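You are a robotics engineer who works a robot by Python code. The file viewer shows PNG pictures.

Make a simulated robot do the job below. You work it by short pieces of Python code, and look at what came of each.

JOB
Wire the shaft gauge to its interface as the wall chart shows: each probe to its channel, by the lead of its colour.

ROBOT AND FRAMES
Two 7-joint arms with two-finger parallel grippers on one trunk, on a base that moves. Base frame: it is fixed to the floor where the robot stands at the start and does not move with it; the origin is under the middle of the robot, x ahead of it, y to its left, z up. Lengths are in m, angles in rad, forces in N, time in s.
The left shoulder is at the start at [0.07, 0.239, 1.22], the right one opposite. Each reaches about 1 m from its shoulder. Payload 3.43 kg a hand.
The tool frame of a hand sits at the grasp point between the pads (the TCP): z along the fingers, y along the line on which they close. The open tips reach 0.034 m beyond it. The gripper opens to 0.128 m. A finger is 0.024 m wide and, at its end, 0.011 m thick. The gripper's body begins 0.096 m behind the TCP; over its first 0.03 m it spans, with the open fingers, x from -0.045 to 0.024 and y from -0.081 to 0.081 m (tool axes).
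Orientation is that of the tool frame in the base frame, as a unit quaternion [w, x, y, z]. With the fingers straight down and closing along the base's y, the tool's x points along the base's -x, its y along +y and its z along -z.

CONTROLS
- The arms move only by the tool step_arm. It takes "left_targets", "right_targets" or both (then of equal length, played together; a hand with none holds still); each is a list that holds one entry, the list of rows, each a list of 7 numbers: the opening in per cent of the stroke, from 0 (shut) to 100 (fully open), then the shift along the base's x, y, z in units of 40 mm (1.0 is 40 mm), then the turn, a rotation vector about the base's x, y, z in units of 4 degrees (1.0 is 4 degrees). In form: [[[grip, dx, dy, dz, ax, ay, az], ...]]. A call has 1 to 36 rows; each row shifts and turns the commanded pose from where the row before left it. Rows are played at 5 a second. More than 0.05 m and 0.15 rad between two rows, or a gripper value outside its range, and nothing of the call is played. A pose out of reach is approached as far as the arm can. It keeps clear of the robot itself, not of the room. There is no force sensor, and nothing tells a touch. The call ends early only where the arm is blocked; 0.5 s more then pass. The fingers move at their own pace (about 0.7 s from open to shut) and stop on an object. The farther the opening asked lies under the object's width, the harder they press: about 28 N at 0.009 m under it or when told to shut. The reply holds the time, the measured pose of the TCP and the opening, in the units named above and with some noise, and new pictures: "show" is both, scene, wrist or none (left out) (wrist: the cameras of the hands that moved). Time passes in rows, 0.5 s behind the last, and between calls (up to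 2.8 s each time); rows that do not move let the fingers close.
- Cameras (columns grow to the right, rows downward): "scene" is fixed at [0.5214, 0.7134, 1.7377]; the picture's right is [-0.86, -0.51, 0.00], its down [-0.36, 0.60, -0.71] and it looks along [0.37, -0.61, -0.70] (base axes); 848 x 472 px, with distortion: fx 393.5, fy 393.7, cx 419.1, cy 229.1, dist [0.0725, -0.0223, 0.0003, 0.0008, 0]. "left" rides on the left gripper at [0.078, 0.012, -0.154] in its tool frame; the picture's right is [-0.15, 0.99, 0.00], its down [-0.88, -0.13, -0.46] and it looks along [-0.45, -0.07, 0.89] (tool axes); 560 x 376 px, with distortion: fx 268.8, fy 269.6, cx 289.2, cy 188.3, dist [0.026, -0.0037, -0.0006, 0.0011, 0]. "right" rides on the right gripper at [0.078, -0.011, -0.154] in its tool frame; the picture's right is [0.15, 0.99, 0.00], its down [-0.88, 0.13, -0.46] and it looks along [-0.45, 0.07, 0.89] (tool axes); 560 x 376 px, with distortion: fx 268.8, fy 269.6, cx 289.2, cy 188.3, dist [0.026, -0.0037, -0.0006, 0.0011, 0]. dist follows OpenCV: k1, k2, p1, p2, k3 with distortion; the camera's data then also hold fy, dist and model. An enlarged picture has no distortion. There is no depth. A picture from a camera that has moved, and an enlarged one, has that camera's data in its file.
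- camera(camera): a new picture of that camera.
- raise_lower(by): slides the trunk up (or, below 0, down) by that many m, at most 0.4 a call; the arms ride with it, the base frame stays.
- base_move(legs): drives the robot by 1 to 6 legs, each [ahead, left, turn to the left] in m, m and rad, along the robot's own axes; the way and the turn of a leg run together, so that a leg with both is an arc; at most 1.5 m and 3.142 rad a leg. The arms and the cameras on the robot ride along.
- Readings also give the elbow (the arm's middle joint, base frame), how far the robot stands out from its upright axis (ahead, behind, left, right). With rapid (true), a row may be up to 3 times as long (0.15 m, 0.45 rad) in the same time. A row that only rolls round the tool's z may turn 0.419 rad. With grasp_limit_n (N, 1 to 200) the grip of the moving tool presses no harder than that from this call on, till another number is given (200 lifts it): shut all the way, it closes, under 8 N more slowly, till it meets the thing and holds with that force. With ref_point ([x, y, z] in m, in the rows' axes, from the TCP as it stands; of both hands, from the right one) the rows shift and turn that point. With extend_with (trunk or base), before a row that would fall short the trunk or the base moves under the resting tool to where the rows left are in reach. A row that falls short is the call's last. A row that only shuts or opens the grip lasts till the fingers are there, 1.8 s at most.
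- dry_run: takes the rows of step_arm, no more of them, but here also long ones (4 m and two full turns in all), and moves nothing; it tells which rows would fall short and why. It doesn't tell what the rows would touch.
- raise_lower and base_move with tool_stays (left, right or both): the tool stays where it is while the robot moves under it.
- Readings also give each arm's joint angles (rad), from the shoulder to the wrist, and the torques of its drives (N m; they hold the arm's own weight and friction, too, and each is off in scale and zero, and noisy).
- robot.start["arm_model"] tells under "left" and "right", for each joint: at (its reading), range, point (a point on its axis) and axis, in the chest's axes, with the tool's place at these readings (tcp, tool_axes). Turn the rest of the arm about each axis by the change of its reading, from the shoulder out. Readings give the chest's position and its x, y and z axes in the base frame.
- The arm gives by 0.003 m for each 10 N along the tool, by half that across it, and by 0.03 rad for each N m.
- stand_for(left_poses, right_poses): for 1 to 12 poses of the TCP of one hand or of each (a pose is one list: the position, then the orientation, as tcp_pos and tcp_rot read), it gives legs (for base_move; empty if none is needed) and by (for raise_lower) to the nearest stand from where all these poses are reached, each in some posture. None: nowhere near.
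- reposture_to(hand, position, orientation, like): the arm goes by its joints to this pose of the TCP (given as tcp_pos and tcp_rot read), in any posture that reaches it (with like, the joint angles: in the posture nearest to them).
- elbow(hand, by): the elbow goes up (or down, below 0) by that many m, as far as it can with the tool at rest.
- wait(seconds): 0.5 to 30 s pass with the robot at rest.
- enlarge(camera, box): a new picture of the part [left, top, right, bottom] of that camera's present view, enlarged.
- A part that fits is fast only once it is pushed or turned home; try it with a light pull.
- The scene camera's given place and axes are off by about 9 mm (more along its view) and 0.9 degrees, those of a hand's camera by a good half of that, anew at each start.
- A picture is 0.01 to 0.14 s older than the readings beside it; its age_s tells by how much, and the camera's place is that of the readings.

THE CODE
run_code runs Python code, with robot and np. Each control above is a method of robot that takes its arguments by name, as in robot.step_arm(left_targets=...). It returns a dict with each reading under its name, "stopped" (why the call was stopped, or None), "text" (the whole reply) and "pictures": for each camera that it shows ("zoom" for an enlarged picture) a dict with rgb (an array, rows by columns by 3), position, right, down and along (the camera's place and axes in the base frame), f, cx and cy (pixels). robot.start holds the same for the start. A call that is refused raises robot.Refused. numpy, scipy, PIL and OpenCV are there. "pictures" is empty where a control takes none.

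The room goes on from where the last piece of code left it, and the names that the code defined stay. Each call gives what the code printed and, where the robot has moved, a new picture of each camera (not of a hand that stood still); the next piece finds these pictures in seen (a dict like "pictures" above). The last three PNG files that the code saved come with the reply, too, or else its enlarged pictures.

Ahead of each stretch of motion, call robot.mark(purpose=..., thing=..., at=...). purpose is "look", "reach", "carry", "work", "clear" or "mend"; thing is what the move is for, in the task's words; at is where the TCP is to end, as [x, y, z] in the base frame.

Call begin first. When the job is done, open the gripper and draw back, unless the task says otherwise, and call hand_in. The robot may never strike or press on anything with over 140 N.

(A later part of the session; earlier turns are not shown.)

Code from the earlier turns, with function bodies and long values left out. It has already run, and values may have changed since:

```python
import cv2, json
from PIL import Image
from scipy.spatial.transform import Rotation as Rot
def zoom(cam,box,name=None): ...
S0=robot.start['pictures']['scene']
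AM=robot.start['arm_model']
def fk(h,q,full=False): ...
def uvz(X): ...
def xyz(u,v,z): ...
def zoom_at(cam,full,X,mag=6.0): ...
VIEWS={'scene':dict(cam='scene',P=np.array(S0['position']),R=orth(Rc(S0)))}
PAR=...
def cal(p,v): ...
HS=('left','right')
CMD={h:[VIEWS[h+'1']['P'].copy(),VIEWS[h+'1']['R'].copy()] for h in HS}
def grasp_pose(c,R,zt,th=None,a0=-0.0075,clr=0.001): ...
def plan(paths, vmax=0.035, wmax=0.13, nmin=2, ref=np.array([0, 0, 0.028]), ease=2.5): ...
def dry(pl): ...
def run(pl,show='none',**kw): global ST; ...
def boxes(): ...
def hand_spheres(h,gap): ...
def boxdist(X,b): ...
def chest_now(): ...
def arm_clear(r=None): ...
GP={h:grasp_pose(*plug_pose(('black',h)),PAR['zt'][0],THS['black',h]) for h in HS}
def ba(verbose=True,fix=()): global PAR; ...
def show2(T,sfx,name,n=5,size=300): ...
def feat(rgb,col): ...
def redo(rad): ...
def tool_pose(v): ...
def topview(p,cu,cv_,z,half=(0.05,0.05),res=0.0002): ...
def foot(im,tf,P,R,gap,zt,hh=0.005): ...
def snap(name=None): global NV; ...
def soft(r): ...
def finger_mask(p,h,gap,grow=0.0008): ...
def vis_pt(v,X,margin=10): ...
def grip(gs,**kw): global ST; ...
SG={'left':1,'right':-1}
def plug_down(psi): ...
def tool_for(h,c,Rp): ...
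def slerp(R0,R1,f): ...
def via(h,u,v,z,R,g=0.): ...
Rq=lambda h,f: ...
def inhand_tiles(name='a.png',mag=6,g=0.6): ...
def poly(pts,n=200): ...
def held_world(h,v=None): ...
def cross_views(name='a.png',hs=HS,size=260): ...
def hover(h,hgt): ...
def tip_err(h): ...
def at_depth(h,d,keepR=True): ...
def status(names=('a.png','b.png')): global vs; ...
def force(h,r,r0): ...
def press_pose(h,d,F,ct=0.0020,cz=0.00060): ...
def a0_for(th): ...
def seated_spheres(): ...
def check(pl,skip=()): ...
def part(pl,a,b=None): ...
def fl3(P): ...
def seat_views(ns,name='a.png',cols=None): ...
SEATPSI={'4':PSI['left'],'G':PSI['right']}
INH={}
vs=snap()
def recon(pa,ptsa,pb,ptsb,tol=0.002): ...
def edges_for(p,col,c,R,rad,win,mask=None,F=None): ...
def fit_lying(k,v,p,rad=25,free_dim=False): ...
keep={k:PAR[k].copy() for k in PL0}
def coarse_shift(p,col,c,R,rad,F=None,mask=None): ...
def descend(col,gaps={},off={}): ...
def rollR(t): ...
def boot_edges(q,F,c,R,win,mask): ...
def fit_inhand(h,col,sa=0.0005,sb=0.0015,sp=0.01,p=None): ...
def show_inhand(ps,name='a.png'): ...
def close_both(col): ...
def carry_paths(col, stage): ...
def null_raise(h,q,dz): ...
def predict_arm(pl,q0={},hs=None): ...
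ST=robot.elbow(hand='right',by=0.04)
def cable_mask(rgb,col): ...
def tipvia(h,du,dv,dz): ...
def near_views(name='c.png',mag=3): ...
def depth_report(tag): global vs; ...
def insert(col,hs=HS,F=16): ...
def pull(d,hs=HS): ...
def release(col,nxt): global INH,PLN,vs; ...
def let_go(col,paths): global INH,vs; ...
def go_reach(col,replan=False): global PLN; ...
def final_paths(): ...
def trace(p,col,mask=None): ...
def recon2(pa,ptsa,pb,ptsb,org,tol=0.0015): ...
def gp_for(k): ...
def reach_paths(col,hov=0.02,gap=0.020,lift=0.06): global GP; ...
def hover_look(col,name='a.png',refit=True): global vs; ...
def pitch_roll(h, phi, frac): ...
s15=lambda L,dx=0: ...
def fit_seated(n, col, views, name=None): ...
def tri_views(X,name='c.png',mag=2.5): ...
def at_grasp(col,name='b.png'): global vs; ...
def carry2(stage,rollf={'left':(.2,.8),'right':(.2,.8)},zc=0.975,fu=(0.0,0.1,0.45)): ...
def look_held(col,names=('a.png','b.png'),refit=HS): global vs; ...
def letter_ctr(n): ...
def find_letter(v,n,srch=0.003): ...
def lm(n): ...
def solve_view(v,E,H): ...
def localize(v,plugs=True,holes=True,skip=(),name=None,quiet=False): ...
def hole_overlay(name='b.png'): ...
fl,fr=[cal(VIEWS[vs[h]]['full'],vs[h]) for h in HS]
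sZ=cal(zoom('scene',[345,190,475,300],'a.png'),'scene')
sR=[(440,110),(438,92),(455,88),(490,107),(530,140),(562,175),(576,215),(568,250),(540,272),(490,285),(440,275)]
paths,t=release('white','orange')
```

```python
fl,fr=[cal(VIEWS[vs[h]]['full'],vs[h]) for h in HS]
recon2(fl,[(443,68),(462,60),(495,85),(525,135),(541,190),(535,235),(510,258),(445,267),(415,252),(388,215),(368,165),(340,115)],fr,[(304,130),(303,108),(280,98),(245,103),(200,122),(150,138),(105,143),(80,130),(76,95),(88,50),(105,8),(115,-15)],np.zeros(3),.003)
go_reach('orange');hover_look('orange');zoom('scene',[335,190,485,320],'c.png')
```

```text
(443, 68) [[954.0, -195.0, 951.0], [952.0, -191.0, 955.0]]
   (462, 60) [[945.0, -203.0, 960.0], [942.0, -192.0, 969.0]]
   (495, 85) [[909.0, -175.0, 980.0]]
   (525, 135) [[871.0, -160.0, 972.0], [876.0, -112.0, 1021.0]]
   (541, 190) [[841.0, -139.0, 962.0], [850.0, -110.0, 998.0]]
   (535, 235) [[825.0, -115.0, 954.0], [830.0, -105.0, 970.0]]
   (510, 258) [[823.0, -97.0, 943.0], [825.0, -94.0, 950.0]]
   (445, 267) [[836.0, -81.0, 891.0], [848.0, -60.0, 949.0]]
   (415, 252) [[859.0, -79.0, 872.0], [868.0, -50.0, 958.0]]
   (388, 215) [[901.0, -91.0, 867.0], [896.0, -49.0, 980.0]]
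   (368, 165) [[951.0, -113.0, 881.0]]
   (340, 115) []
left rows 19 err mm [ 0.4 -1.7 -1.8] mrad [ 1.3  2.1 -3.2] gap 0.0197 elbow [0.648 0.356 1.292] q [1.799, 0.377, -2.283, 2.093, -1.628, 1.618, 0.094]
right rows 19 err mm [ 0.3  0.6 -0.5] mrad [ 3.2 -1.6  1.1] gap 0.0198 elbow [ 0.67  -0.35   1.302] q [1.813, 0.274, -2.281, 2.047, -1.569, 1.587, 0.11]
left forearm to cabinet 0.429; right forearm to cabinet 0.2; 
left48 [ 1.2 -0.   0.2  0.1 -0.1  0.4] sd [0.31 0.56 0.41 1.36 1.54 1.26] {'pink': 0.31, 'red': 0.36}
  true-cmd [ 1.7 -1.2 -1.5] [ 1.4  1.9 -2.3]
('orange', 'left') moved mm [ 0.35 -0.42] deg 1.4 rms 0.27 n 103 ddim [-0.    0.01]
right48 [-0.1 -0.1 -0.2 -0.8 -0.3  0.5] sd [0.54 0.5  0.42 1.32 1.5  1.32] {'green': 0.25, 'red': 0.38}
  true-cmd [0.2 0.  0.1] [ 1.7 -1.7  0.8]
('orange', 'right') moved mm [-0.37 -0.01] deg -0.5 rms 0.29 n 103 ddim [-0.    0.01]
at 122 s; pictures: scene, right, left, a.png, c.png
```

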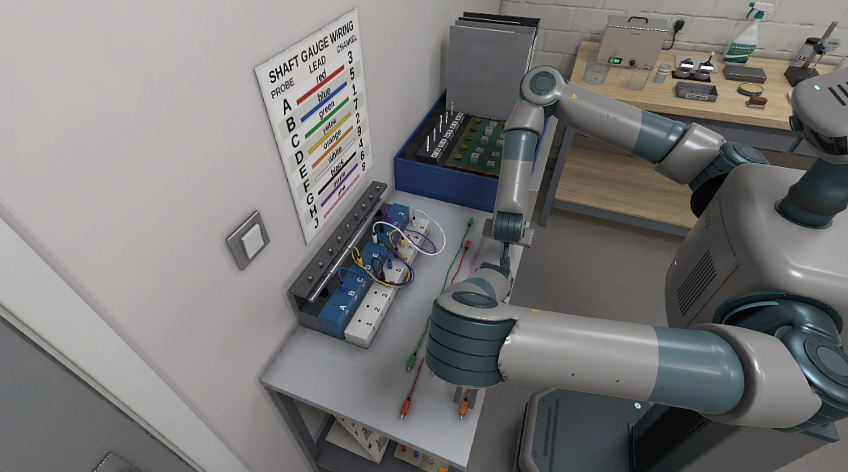

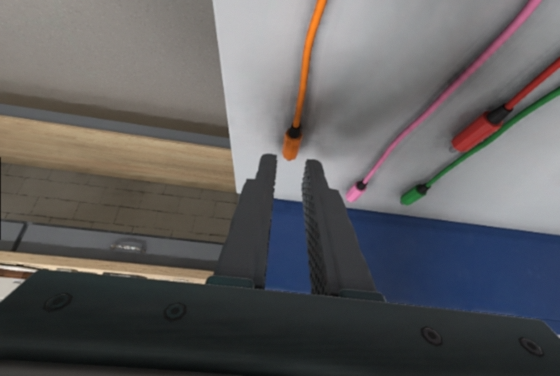

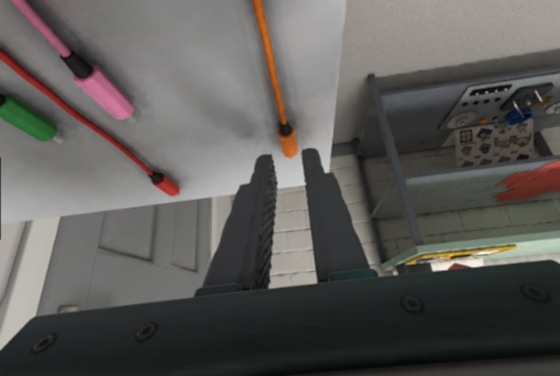

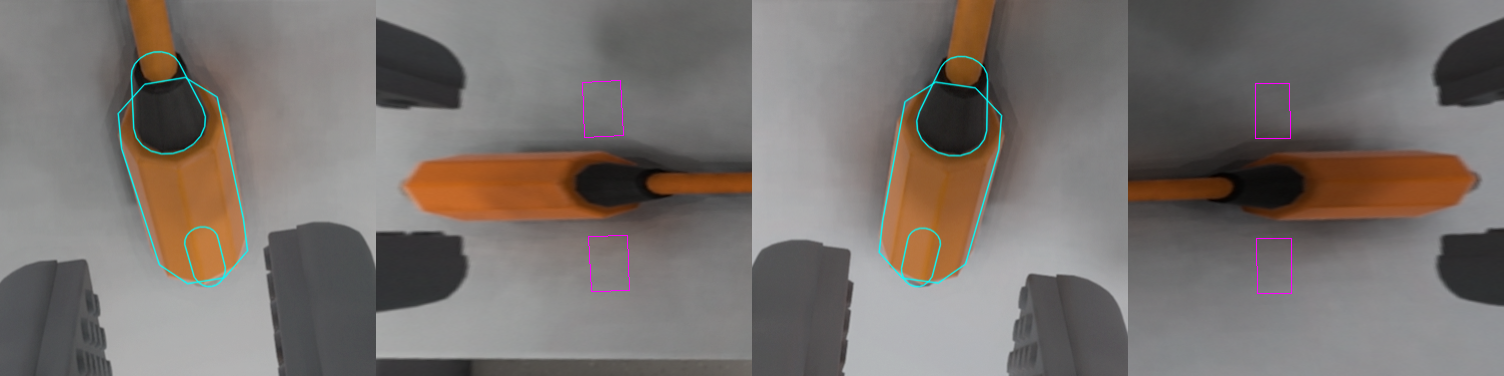

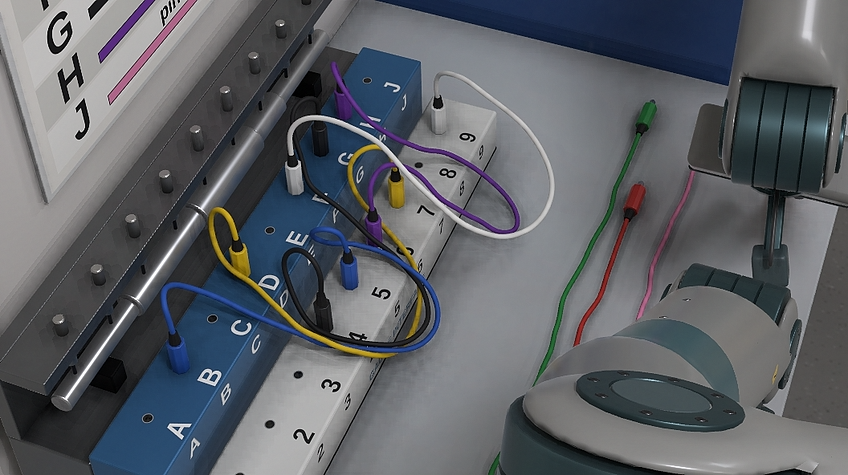

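```python
CAB={'white':poly(np.array([(1.009,-.07,1.001),(.99,-.072,1.007),(.94,-.06,1.0),(.896,-.049,.98),(.868,-.05,.958),(.848,-.06,.949),(.824,-.095,.947),(.825,-.115,.954),(.841,-.139,.962),(.871,-.16,.972),(.909,-.175,.98),(.942,-.192,.969)]),80)}
def cab_check(pl):
    rep={}
    for h in pl:
        for i,(P,R) in enumerate(zip(pl[h]['P'],pl[h]['R'])):
            T=hand_spheres(h,max(pl[h]['rows'][max(i-1,0),0]*.00128,.012))
            if h in INH: T=np.vstack([T]+[np.r_[INH[h][0]+INH[h][1][:,0]*a,r_] for a,r_ in((.022,.002),(.008,.006),(-.008,.006),(-.03,.003))])
            X=uvz(P+T[:,:3]@R.T)
            for nm,C in CAB.items():
                d=np.linalg.norm(X[:,None]-C[None],axis=2)-T[:,3:]-.002;j,k=np.unravel_index(d.argmin(),d.shape)
                if d.min()*1000<rep.get(h[0]+' '+nm,(30,))[0]: rep[h[0]+' '+nm]=(round(float(d.min())*1000),'row',i,'pt',int(j),C[k].round(2).tolist())
    print(' cables',rep)
for h in HS: PAR['orange',h][2]=keep['orange',h][2]*0.6+PAR['orange',h][2]*0.4;GP[h]=gp_for(('orange',h))
descend('orange');at_grasp('orange');close_both('orange')
TGT={'left':'2','right':'E'};PSI={'left':-np.radians(38),'right':np.radians(15)}
for h in HS: CMD[h]=list(tool_pose(vs[h]))
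def carry2(stage,rollf={'left':(.2,.8),'right':(.2,.8)},zc=0.975,fu=(0.0,0.1,0.45),fv=(0.08,0.45)):
    a={h:uvz(CMD[h][0]+CMD[h][1]@INH[h][0]) for h in HS};mid=(a['left']+a['right'])/2;half=(a['left'][1]-a['right'][1])/2;paths={}
    sm=(np.array(stage['left'])+stage['right'])/2;sh=(stage['left'][1]-stage['right'][1])/2
    for h in HS:
        s=SG[h];b=np.array(stage[h],float);Rf=pitch_roll(h,90,1);du=b[0]-a[h][0]
        w1=a[h]+[fu[0]*du,-s*0.012,0.036]
        w2=np.array([a[h][0]+fu[1]*du,mid[1]+fv[0]*(sm[1]-mid[1])+s*(0.6*half+0.4*sh),zc-0.025])
        w3=np.array([a[h][0]+fu[2]*du,mid[1]+fv[1]*(sm[1]-mid[1])+s*(0.15*half+0.85*sh),zc])
        paths[h]=[via(h,*w1,pitch_roll(h,4,rollf[h][0])),via(h,*w2,pitch_roll(h,42,rollf[h][1])),via(h,*w3,pitch_roll(h,84,0.5+0.5*rollf[h][1] if len(rollf[h])>2 else 1)),via(h,*b,Rf)]
    return paths
stage={'left':(0.825,0.135,0.945),'right':(0.86,0.0,0.99)}
paths=carry2(stage,{'left':(.15,.65),'right':(.1,.5,1)},fu=(0.01,0.15,0.5),fv=(0.15,0.8),zc=0.98);pl=plan(paths,vmax=0.03);print(len(pl['left']['rows']));check(pl);cab_check(pl);predict_arm(pl);dry(pl)
fp={'left':[tipvia('left',-.06,.005,.014),tipvia('left',-.025,.002,.009),tipvia('left',0,0,.006)],'right':[tipvia('right',-.06,.01,.036),tipvia('right',-.012,.002,.028),tipvia('right',0,0,.006)]}
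pl2=plan({h:paths[h]+fp[h]+[press_pose(h,.01,0)] for h in HS},vmax=0.03);check(pl2);cab_check(pl2);predict_arm(pl2)
```

```text
{'l table': (np.float64(2.0), 'row', 4, 'pt', 2), 'r table': (np.float64(2.4), 'row', 4, 'pt', 2), 'hands': (38, 'row', 0)}
 seated plugs {}
left rows 4 err mm [-2.   0.4 -0.3] mrad [-0.9  2.2 -5.3] gap 0.0197 elbow [0.65  0.355 1.28 ] q [1.763, 0.372, -2.295, 2.075, -1.653, 1.607, 0.11]
right rows 4 err mm [0.  0.4 0.2] mrad [ 1.3 -0.9  3.1] gap 0.0198 elbow [ 0.667 -0.348  1.286] q [1.775, 0.265, -2.295, 2.028, -1.599, 1.576, 0.122]
left49 [ 1.3  0.3  0.   0.6 -0.2  0.3] sd [0.12 0.3  0.2  1.21 1.33 1.23] {'pink': 0.33, 'orange': 0.25, 'red': 0.22}
  true-cmd [-0.6  0.4 -0. ] corner [-8.7  0.6 -4.7] in hand [ 2.3 -0.5 36. ] [-0.7661  0.0048  0.6427]
right49 [-0.2  0.5  0.   0.6  0.4 -0.2] sd [0.16 0.31 0.2  1.22 1.25 1.25] {'green': 0.25, 'orange': 0.31, 'red': 0.22}
  true-cmd [0.3 0.7 0.4] corner [-9.8  0.4 -3.9] in hand [ 1.9 -0.4 37.3] [-0.7667 -0.0024  0.6421]
{'left': 0.0118, 'right': 0.0113} None
left in-hand d(a,s,k) mm [ 0.11 -0.17  0.38] pitch/yaw mrad [-3. -5.] roll 25 boot -0.13 res 0.06 64 c [ 2.  -0.2 35.8]
right in-hand d(a,s,k) mm [ 0.08 -0.01  0.07] pitch/yaw mrad [-3.  2.] roll 23 boot -0.09 res 0.045 60 c [ 1.8 -0.  37.3]
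22
{'l table': (np.float64(2.0), 'row', 0, 'pt', 3), 'r table': (np.float64(2.7), 'row', 0, 'pt', 3), 'hands': (39, 'row', 0)}
 seated plugs {}
 cables {}
left pred q [ 1.57  0.97 -1.89  2.16 -2.47  0.63  0.99] elbow [0.514 0.555 1.212] min margin -0.0 cab 0.428
right pred q [ 1.58  0.38 -1.74  2.06 -2.54  1.37  1.6 ] elbow [ 0.665 -0.389  1.217] min margin 0.04 cab 0.153
every row is in reach
{'l table': (np.float64(2.0), 'row', 0, 'pt', 3), 'l white': (np.float64(4.9), 'row', 28, 'pt', 1), 'l blue': (np.float64(19.1), 'row', 27, 'pt', 3), 'r table': (np.float64(2.7), 'row', 0, 'pt', 3), 'r blue': (np.float64(6.1), 'row', 28, 'pt', 25), 'hands': (39, 'row', 0)}
 seated plugs {'rF': (21, 27, 31)}
 cables {'r white': (-1, 'row', 27, 'pt', 41, [0.95, -0.06, 1.0])}
left pred q [ 1.6   0.74 -1.99  1.71 -2.25  0.38  0.8 ] elbow [0.584 0.487 1.216] min margin 0.0 cab 0.428
right pred q [ 1.51  0.34 -1.76  1.54 -2.49  0.97  1.33] elbow [ 0.67  -0.369  1.191] min margin 0.04 cab 0.128
at 123 s; pictures: scene, right, left, a.png
```

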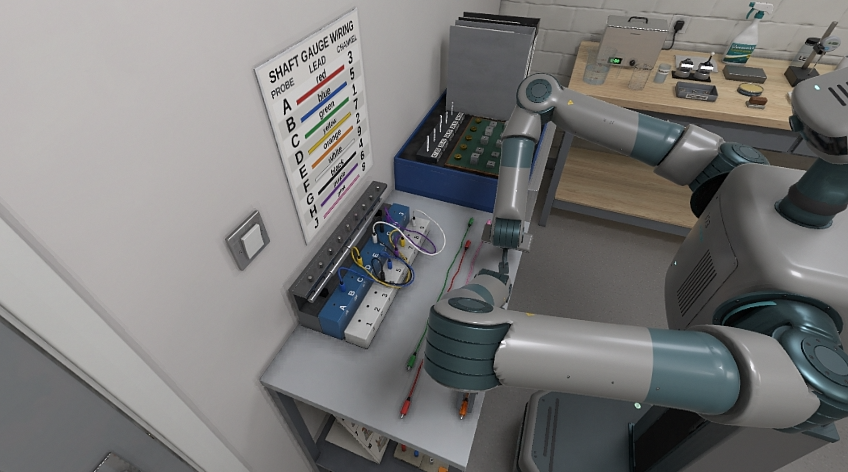

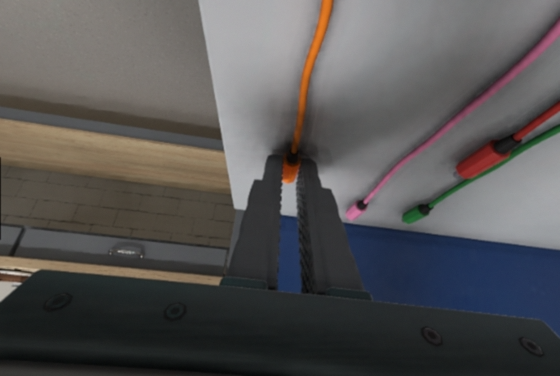

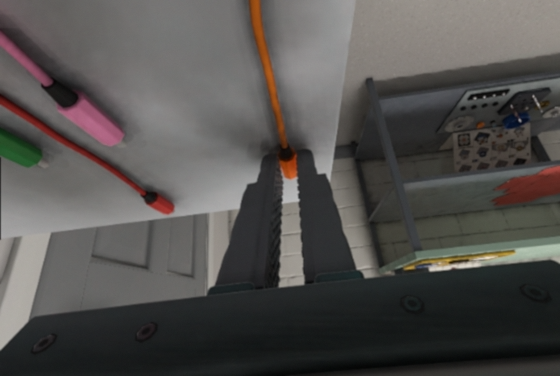

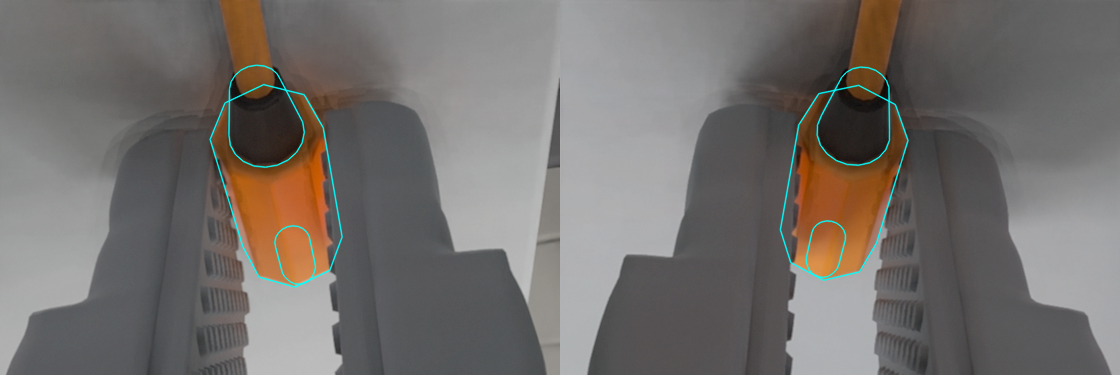

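```python
check(pl);cab_check(pl);predict_arm(pl);dry(pl)
r=robot.camera(camera='scene');Image.fromarray(cv2.resize(r['pictures']['scene']['rgb'],None,fx=1.6,fy=1.6,interpolation=cv2.INTER_CUBIC)).save('a.png')
ims=[robot.camera(camera=h)['pictures'][h]['rgb'] for h in HS]
Image.fromarray(cv2.resize(np.hstack(ims),None,fx=1.3,fy=1.3,interpolation=cv2.INTER_CUBIC)).save('b.png')
print({h:ST[h+'_joint angles'] for h in HS});print({h:AM[h]['range'] for h in HS})
```

```text
{'l table': (np.float64(2.0), 'row', 0, 'pt', 3), 'r table': (np.float64(2.7), 'row', 0, 'pt', 3), 'hands': (39, 'row', 0)}
 seated plugs {}
 cables {}
left pred q [ 1.57  0.97 -1.89  2.16 -2.47  0.63  0.99] elbow [0.514 0.555 1.212] min margin -0.0 cab 0.428
right pred q [ 1.58  0.38 -1.74  2.06 -2.54  1.37  1.6 ] elbow [ 0.665 -0.389  1.217] min margin 0.04 cab 0.153
every row is in reach
{'left': [1.765, 0.374, -2.297, 2.077, -1.653, 1.606, 0.108], 'right': [1.775, 0.265, -2.295, 2.026, -1.599, 1.576, 0.12]}
{'left': [[-1.15192, 2.96706], [-0.40143, 2.56563], [-2.56563, 2.56563], [0.03491, 2.51327], [-2.86234, 2.86234], [-2.00713, 2.00713], [-3.00197, 3.00197]], 'right': [[-1.15192, 2.96706], [-0.40143, 2.56563], [-2.56563, 2.56563], [0.03491, 2.51327], [-2.86234, 2.86234], [-2.00713, 2.00713], [-3.00197, 3.00197]]}
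at 123 s; pictures: scene, a.png, b.png
```

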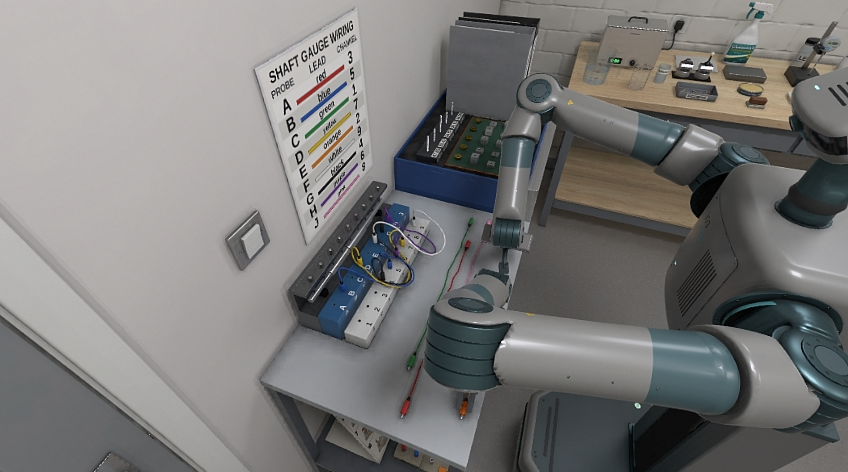

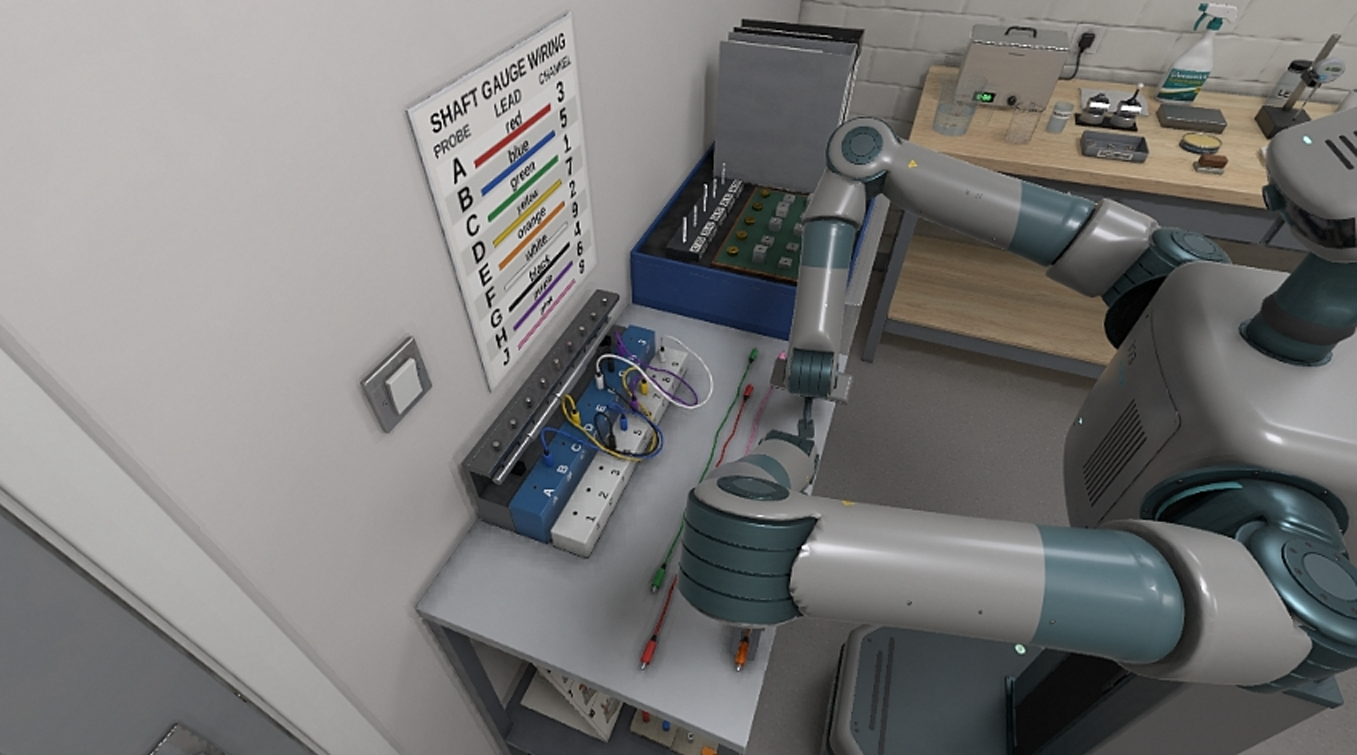

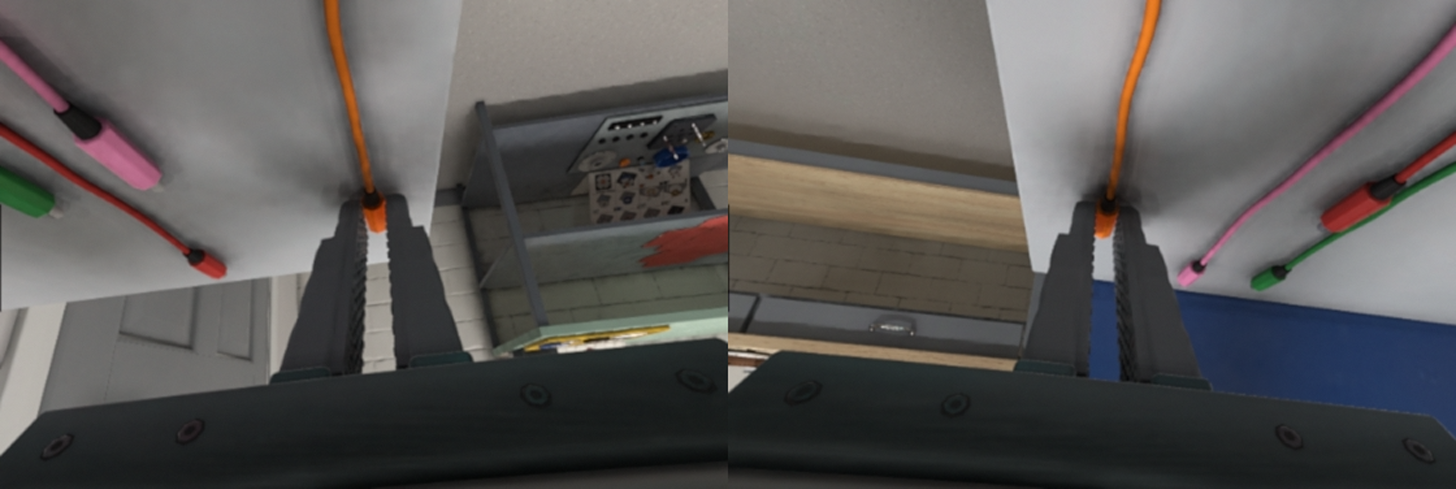

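```python
def margins(pl):
    c,Rb=chest_now();out={}
    for h in pl:
        q=np.array(ST[h+'_joint angles']);rg=np.array(AM[h]['range']);best=(9,)
        for i,(P,R) in enumerate(zip(pl[h]['P'],pl[h]['R'])):
            Pc,Rc_=Rb.T@(P-c),Rb.T@R
            for it in range(6):
                p,r_,pts,axs=fk(h,q,True);e=np.r_[Pc-p,0.3*Rot.from_matrix(Rc_@r_.T).as_rotvec()];J=np.vstack([np.cross(axs,p-pts).T,0.3*axs.T])
                q=q+J.T@np.linalg.solve(J@J.T+1e-5*np.eye(6),e)
            m=np.minimum(q-rg[:,0],rg[:,1]-q)
            if m.min()<best[0]: best=(round(m.min(),2),'joint',int(m.argmin()),'row',i)
        out[h]=best
    return out
print(margins(pl))
for rf,fu in [({'left':(.15,.65),'right':(.1,.5,1)},(0.03,0.25,0.6)),({'left':(.15,.65),'right':(.1,.5,1)},(0.05,0.35,0.7)),({'left':(.1,.55),'right':(.1,.5,1)},(0.03,0.25,0.6)),({'left':(.1,.5,1),'right':(.1,.5,1)},(0.03,0.3,0.65))]:
    p_=plan(carry2(stage,rf,fu=fu,fv=(0.15,0.8),zc=0.98),vmax=0.03);print(rf,fu,margins(p_),len(p_['left']['rows']));cab_check(p_)
```

```text
{'left': (np.float64(-0.0), 'joint', 3, 'row', 13), 'right': (np.float64(0.04), 'joint', 3, 'row', 12)}
{'left': (0.15, 0.65), 'right': (0.1, 0.5, 1)} (0.03, 0.25, 0.6) {'left': (np.float64(0.06), 'joint', 3, 'row', 14), 'right': (np.float64(0.1), 'joint', 3, 'row', 12)} 21
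 cables {}
{'left': (0.15, 0.65), 'right': (0.1, 0.5, 1)} (0.05, 0.35, 0.7) {'left': (np.float64(0.11), 'joint', 3, 'row', 12), 'right': (np.float64(0.16), 'joint', 3, 'row', 10)} 21
 cables {}
{'left': (0.1, 0.55), 'right': (0.1, 0.5, 1)} (0.03, 0.25, 0.6) {'left': (np.float64(0.07), 'joint', 3, 'row', 14), 'right': (np.float64(0.1), 'joint', 3, 'row', 13)} 22
 cables {}
{'left': (0.1, 0.5, 1), 'right': (0.1, 0.5, 1)} (0.03, 0.3, 0.65) {'left': (np.float64(0.17), 'joint', 3, 'row', 10), 'right': (np.float64(0.13), 'joint', 3, 'row', 11)} 21
 cables {}
at 123 s; pictures: none, as the robot has not moved
```

```python
PSI['right']=np.radians(12)
paths=carry2(stage,{'left':(.15,.65),'right':(.1,.5,1)},fu=(0.04,0.3,0.65),fv=(0.15,0.8),zc=0.98)
pl=plan(paths,vmax=0.03);check(pl);cab_check(pl);print(margins(pl));t=dry(pl)['text']
if 'every row' in t:
    robot.mark(purpose='carry',thing='orange lead',at=fl3(hover('left',.006)[0]))
    run(pl);arm_clear();look_held('orange')
    Image.fromarray(np.hstack([cv2.resize(VIEWS[vs[h]]['full']['rgb'],None,fx=1.3,fy=1.3,interpolation=cv2.INTER_CUBIC) for h in HS])).save('b.png')
```

```text
{'l table': (np.float64(2.0), 'row', 0, 'pt', 3), 'r table': (np.float64(2.7), 'row', 0, 'pt', 3), 'hands': (39, 'row', 0)}
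 seated plugs {}
 cables {}
{'left': (np.float64(0.08), 'joint', 3, 'row', 13), 'right': (np.float64(0.12), 'joint', 3, 'row', 11)}
every row is in reach
left rows 21 err mm [-2.1  1.8  0.8] mrad [-2.3  3.   3.4] gap 0.0117 elbow [0.508 0.559 1.208] q [1.548, 0.983, -1.85, 2.182, -2.463, 0.667, 0.972]
right rows 21 err mm [-0.1 -1.7 -2. ] mrad [1.6 0.1 4.8] gap 0.0114 elbow [ 0.666 -0.38   1.213] q [1.571, 0.368, -1.731, 2.075, -2.539, 1.433, 1.646]
left forearm to cabinet 0.611; right forearm to cabinet 0.152; 
left in-hand d(a,s,k) mm [ 0.02  0.01 -0.16] pitch/yaw mrad [-1. -4.] roll 26 boot -0.26 res 0.063 62 c [ 2.1 -0.2 35.9]
   left true-cmd [-1.4  1.5  0.8] tip [-128.62   14.47   26.11] tilt [-2. -0.] holes ['A', 'C', '1', '2', '3', 'lA', 'lB', 'lC', 'l1', 'l2', 'l3', 'l5']
right in-hand d(a,s,k) mm [ 0.07  0.04 -0.22] pitch/yaw mrad [2. 3.] roll 21 boot -0.2 res 0.071 63 c [ 1.9  0.  37.5]
   right true-cmd [-0.6 -1.8 -0.7] tip [-157.01   14.91   34.74] tilt [ 1. -0.] holes ['A', 'E', 'J', '1', '2', '3', '8', 'lA', 'lB', 'lC', 'lD', 'lE', 'lG', 'lH', 'lJ', 'l1', 'l2', 'l3', 'l7', 'l8', 'l9']
at 129 s; pictures: scene, right, left, a.png, b.png
```

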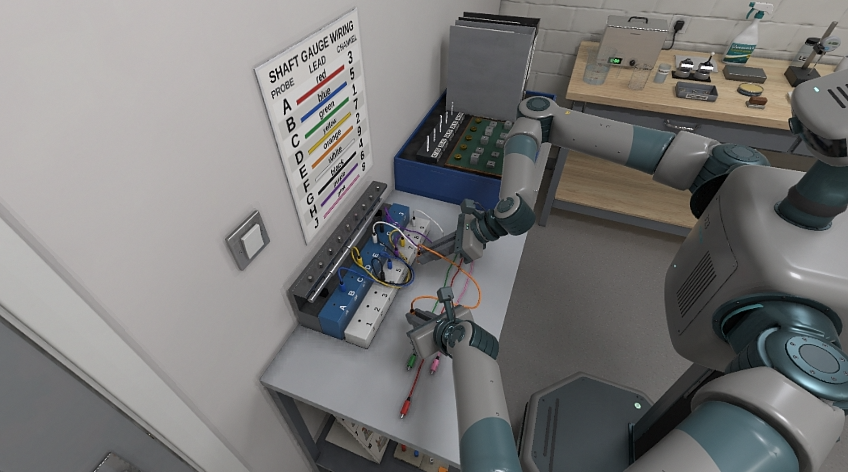

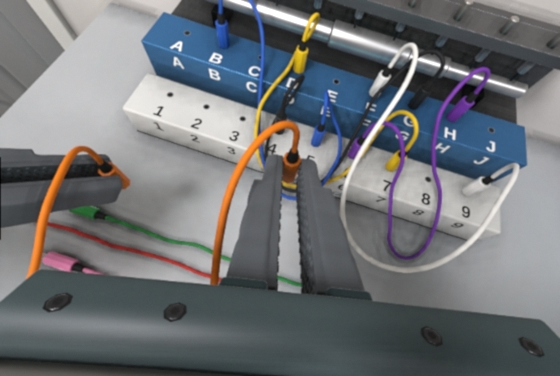

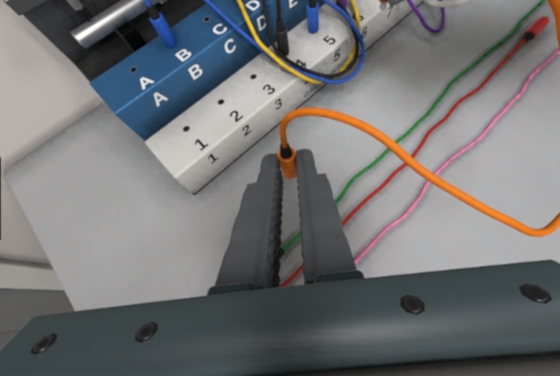

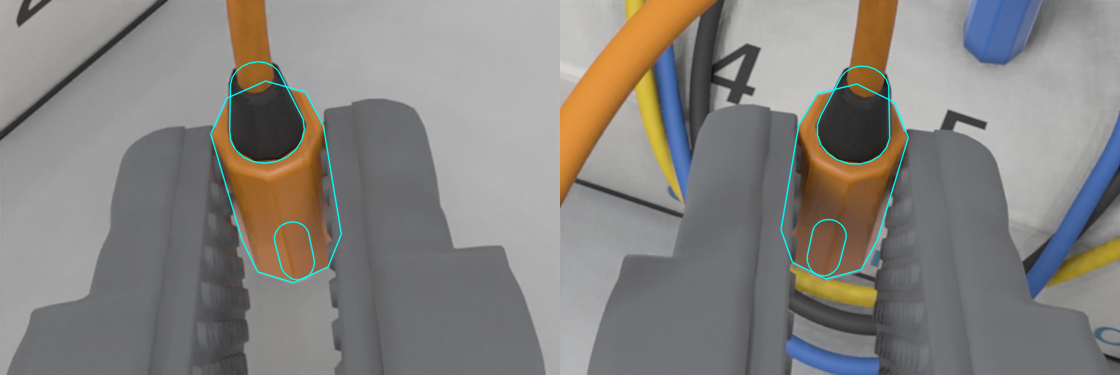

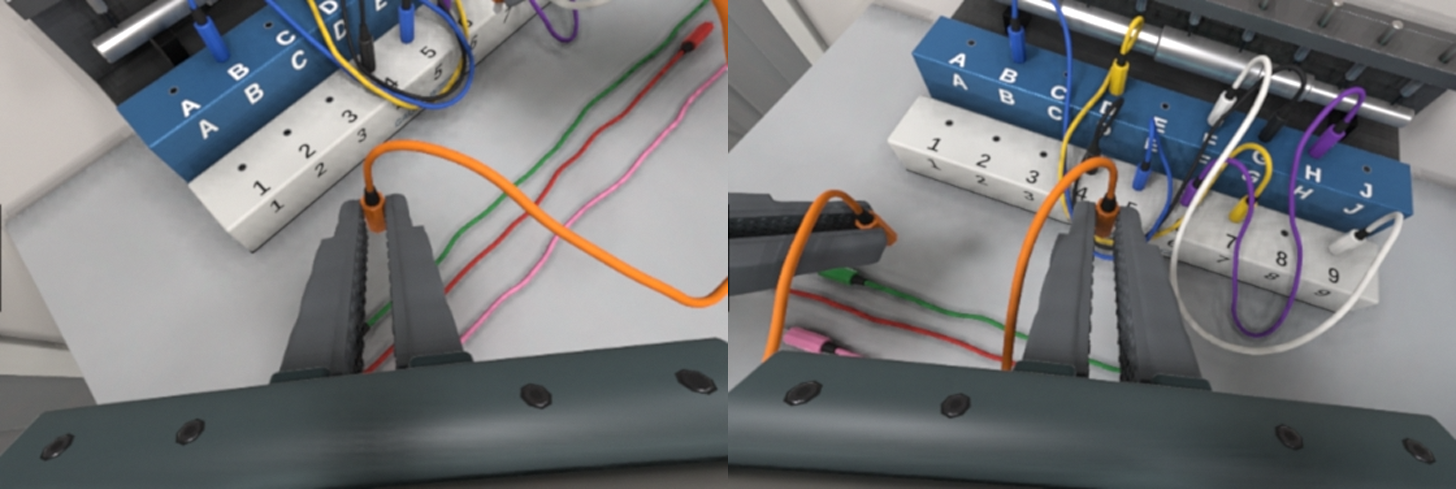

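```python
for h in HS: CMD[h]=list(tool_pose(vs[h]))
fp={'left':[tipvia('left',-.06,.005,.014),tipvia('left',-.025,.002,.009),tipvia('left',0,0,.006)],
    'right':[tipvia('right',-.06,.01,.036),tipvia('right',-.012,.002,.028),tipvia('right',0,0,.006)]}
pl=plan(fp,vmax=0.025,ease=2);check(pl);cab_check(pl);predict_arm(pl);t=dry(pl)['text']
if 'every row' in t:
    R_hover=run(pl);look_held('orange');near_views()
    Image.fromarray(np.hstack([cv2.resize(VIEWS[vs[h]]['full']['rgb'],None,fx=1.3,fy=1.3,interpolation=cv2.INTER_CUBIC) for h in HS])).save('b.png')
```

```text
{'l blue': (np.float64(19.5), 'row', 9, 'pt', 3), 'hands': (89, 'row', 0)}
 seated plugs {'rF': (23, 9, 25)}
 cables {'r white': (9, 'row', 9, 'pt', 41, [0.94, -0.06, 1.0])}
left pred q [ 1.61  0.75 -1.97  1.72 -2.18  0.41  0.74] elbow [0.58 0.49 1.22] min margin 0.35 cab 0.595
right pred q [ 1.53  0.32 -1.74  1.54 -2.47  1.03  1.36] elbow [ 0.671 -0.363  1.198] min margin 0.33 cab 0.136
every row is in reach
left rows 9 err mm [ 0.9 -0.7 -1. ] mrad [-2.4 -4.7  2.3] gap 0.0117 elbow [0.579 0.494 1.219] q [1.606, 0.759, -1.955, 1.742, -2.222, 0.421, 0.777]
right rows 9 err mm [ 1.1 -0.2  0.2] mrad [-0.  -2.9  4.8] gap 0.0114 elbow [ 0.673 -0.367  1.2  ] q [1.536, 0.33, -1.744, 1.564, -2.478, 1.042, 1.367]
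left in-hand d(a,s,k) mm [ 0.02 -0.04 -0.04] pitch/yaw mrad [-1. -4.] roll 27 boot -0.21 res 0.079 60 c [ 2.1 -0.2 35.9]
   left true-cmd [ 0.4 -0.4 -1.3] tip [ 0.62 -0.56  4.86] tilt [ 5. -1.] holes ['A', 'C', 'E', '3', 'lA', 'lB', 'lC', 'lD', 'l3', 'l5', 'l7']
right in-hand d(a,s,k) mm [-0.06 -0.13  0.02] pitch/yaw mrad [-5. -5.] roll 18 boot -0.14 res 0.059 70 c [ 2.  -0.1 37.4]
   right true-cmd [ 0.9 -0.4  0.2] tip [ 0.73 -0.15  6.33] tilt [-5.  3.] holes ['A', 'J', '3', 'lA', 'lB', 'lC', 'lD', 'lH', 'lJ', 'l2', 'l3']
at 132 s; pictures: scene, right, left, a.png, c.png, b.png
```

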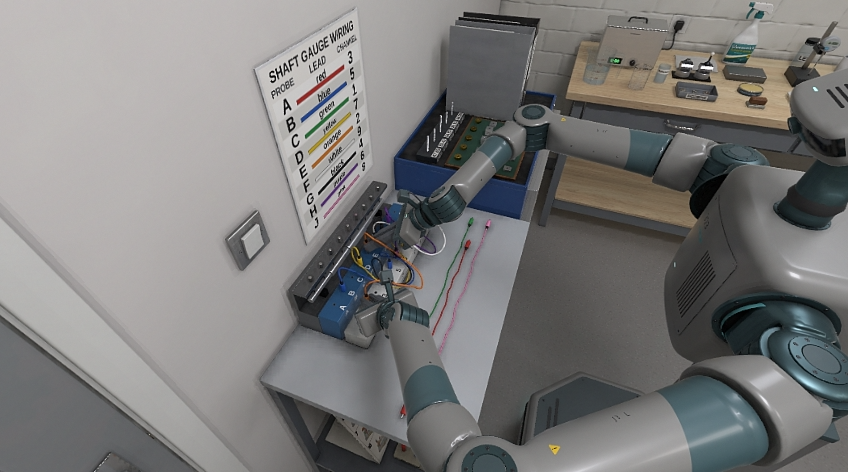

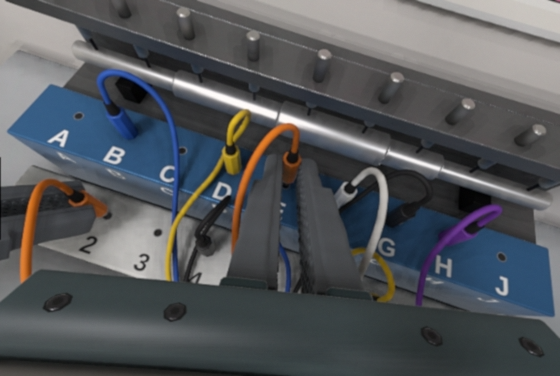

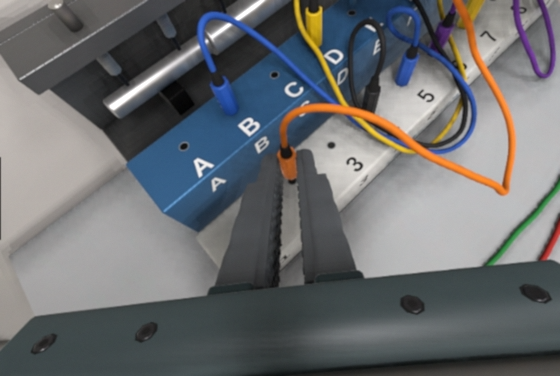

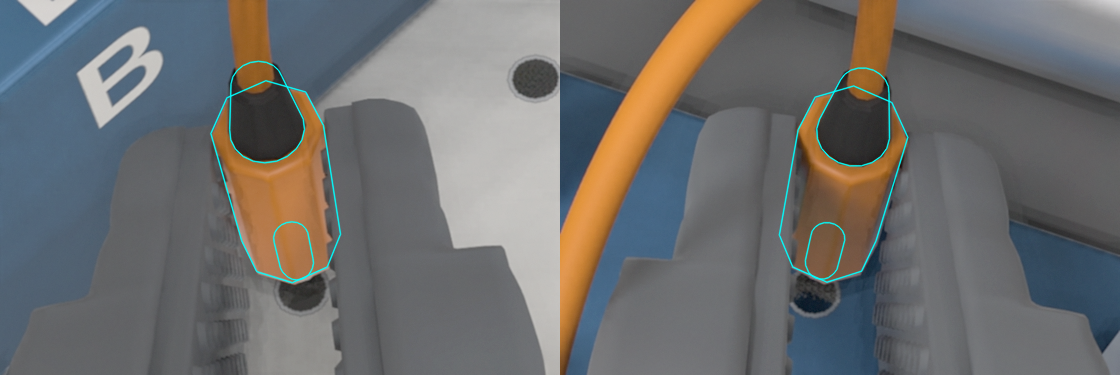

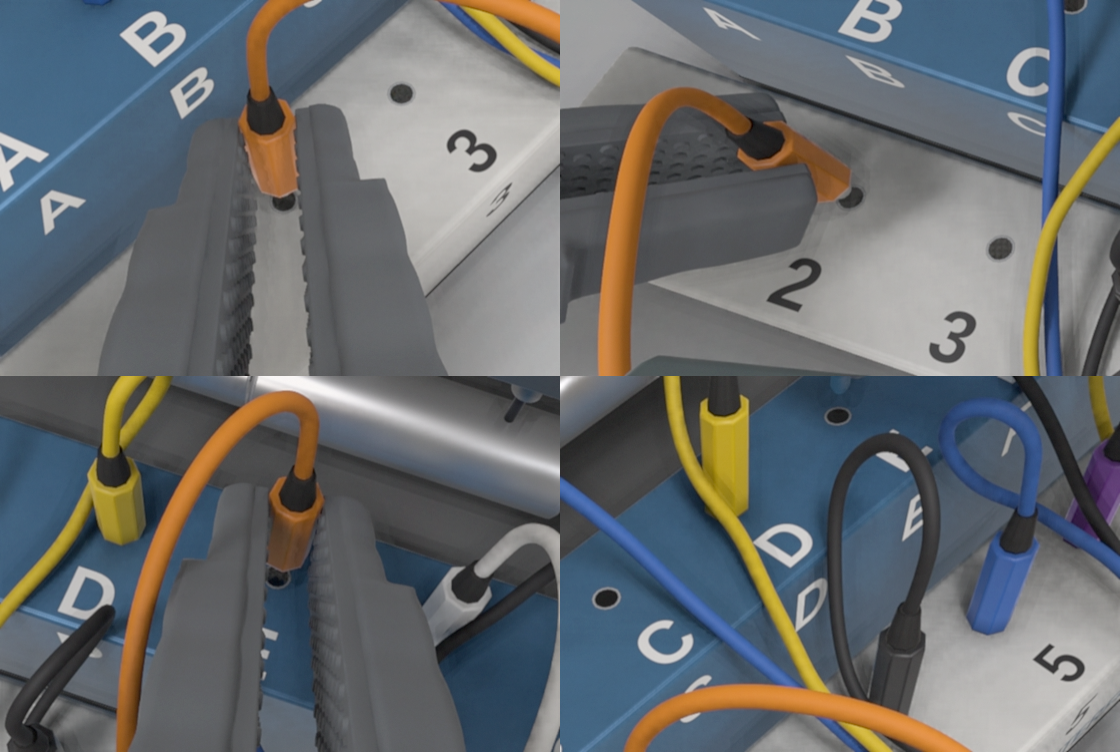

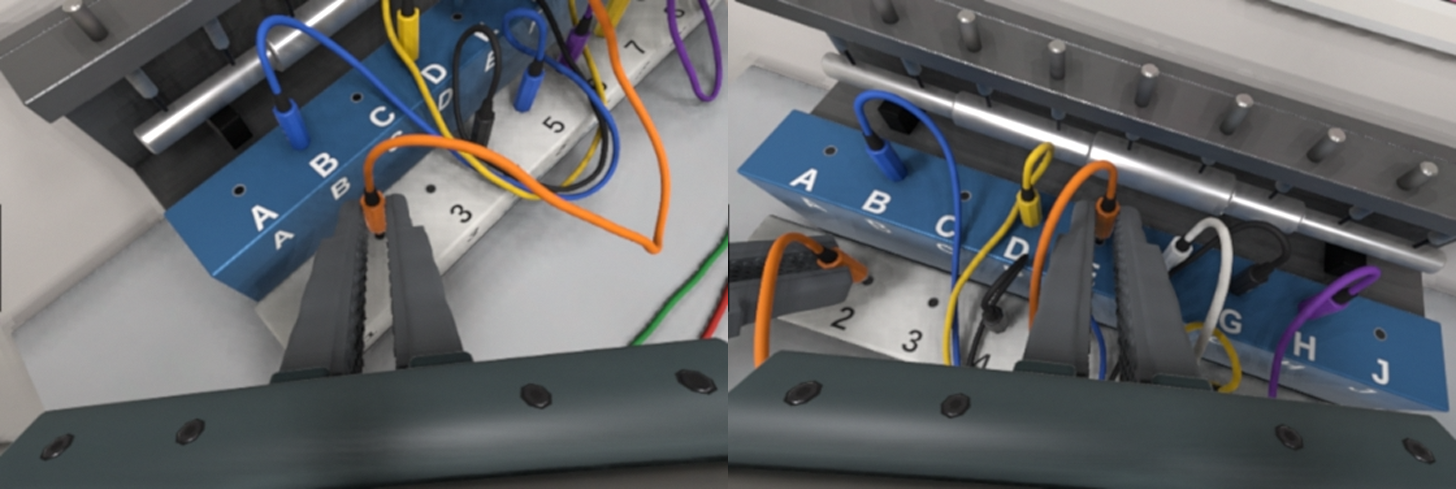

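```python
d=insert('orange',F=18)
if all(9.3<x<11.2 for x in d.values()): pull(d)
SEATPSI.update({TGT[h]:PSI[h] for h in HS});seat_views(list(TGT.values()))
```

```text
left rows 8 err mm [-1.5  0.5  9.5] mrad [ -3.7 -22.   -0.6] gap 0.0117 elbow [0.585 0.483 1.213] q [1.607, 0.733, -1.997, 1.707, -2.211, 0.396, 0.778]
right rows 8 err mm [-2.9 -0.1  9. ] mrad [  6.1 -26.4  -5.9] gap 0.0113 elbow [ 0.671 -0.36   1.186] q [1.51, 0.314, -1.745, 1.531, -2.489, 1.038, 1.361]
pressed left give [-0.8  0.3 10.3] tip [ 0.12 -0.13 -9.89] tilt [-7. 14.] nH 9 Fz 13.8
pressed right give [-1.4  0.1  9.7] tip [ -0.26   0.04 -10.38] tilt [-12.  -6.] nH 10 Fz 14.2
left rows 4 err mm [-0.1  0.  -3. ] mrad [ 4.2 10.7  0.7] gap 0.0117 elbow [0.576 0.493 1.21 ] q [1.588, 0.754, -1.965, 1.733, -2.248, 0.408, 0.798]
right rows 4 err mm [-1.4  0.3 -2.9] mrad [-3.1  5.  -6.2] gap 0.0113 elbow [ 0.673 -0.362  1.19 ] q [1.517, 0.323, -1.756, 1.564, -2.515, 1.047, 1.398]
pulled  left give [ 0.6 -0.4 -2.2] tip [ 0.19 -0.2  -9.93] tilt [-3. -1.] nH 10 Fz -3.1
pulled  right give [ 0.1  0.4 -2.1] tip [ -0.18   0.07 -10.33] tilt [ 1. -1.] nH 10 Fz -5.4
at 135 s; pictures: scene, right, left, a.png
```

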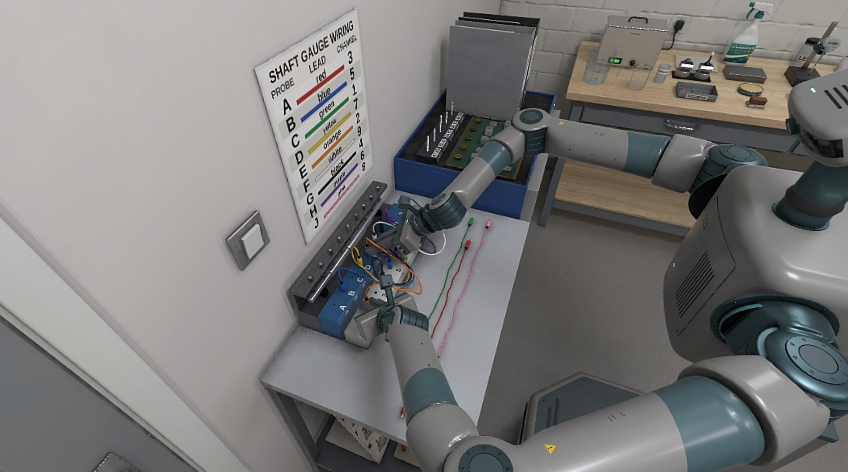

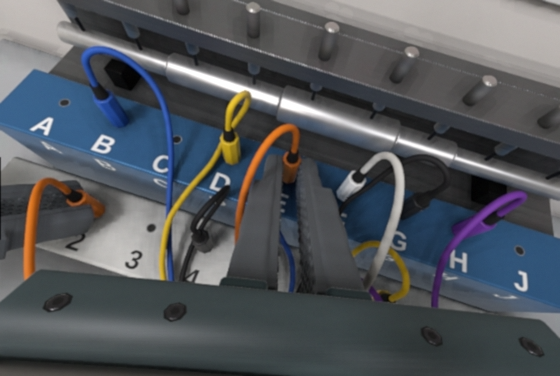

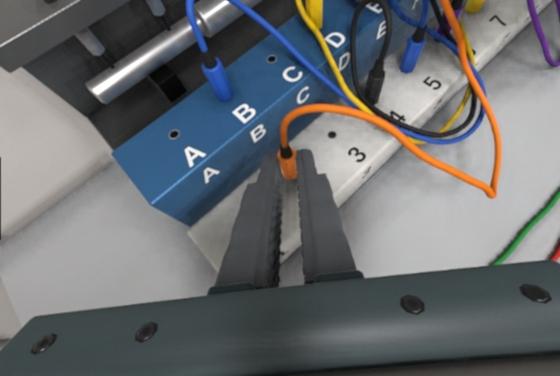

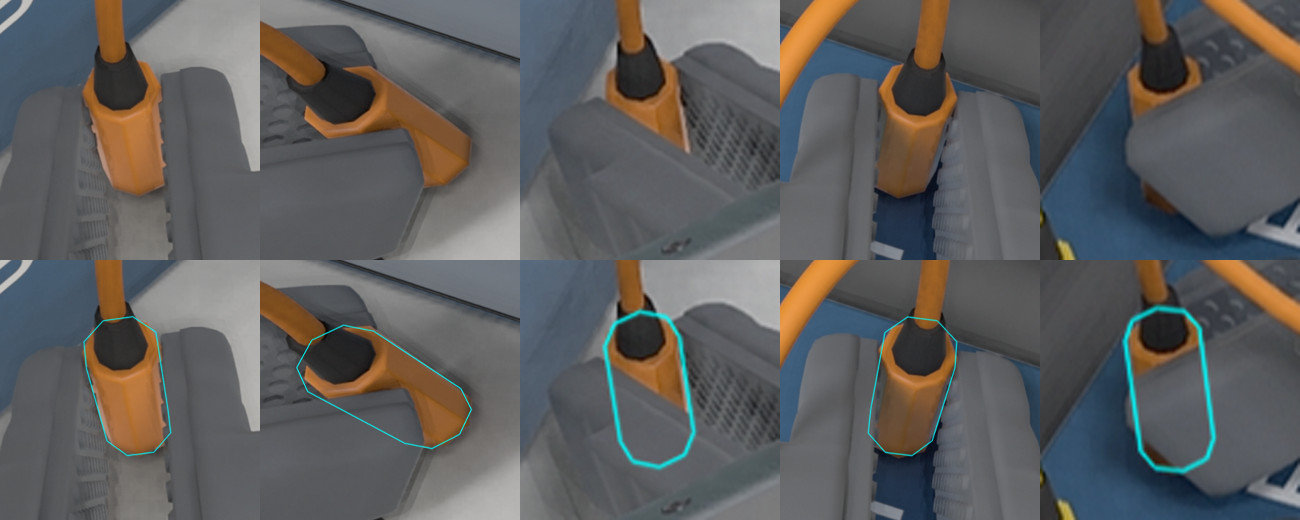

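```python
X=xyz(0.91,0.04,0.95)
fl=cal(VIEWS[vs['left']]['full'],vs['left'])
zs=cal(zoom_at('scene',cal(S0,'scene'),X,6),'scene')
Image.fromarray((255*(zs['rgb']/255.)**0.7).astype(np.uint8)).save('a.png')
Image.fromarray(cv2.resize(fl['rgb'],None,fx=2,fy=2,interpolation=cv2.INTER_CUBIC)).save('b.png')
print(zs['rgb'].shape)
def mask_col(rgb,col):
    hsv=cv2.cvtColor(rgb,cv2.COLOR_RGB2HSV).astype(int);H,S_,V_=hsv[...,0],hsv[...,1],hsv[...,2]
    if col=='orange': return (H>=7)&(H<=17)&(S_>130)&(V_>60)
m=mask_col(zs['rgb'],'orange');print(m.sum())
```

```text
(475, 848, 3)
8339
at 135 s; pictures: a.png, b.png
```

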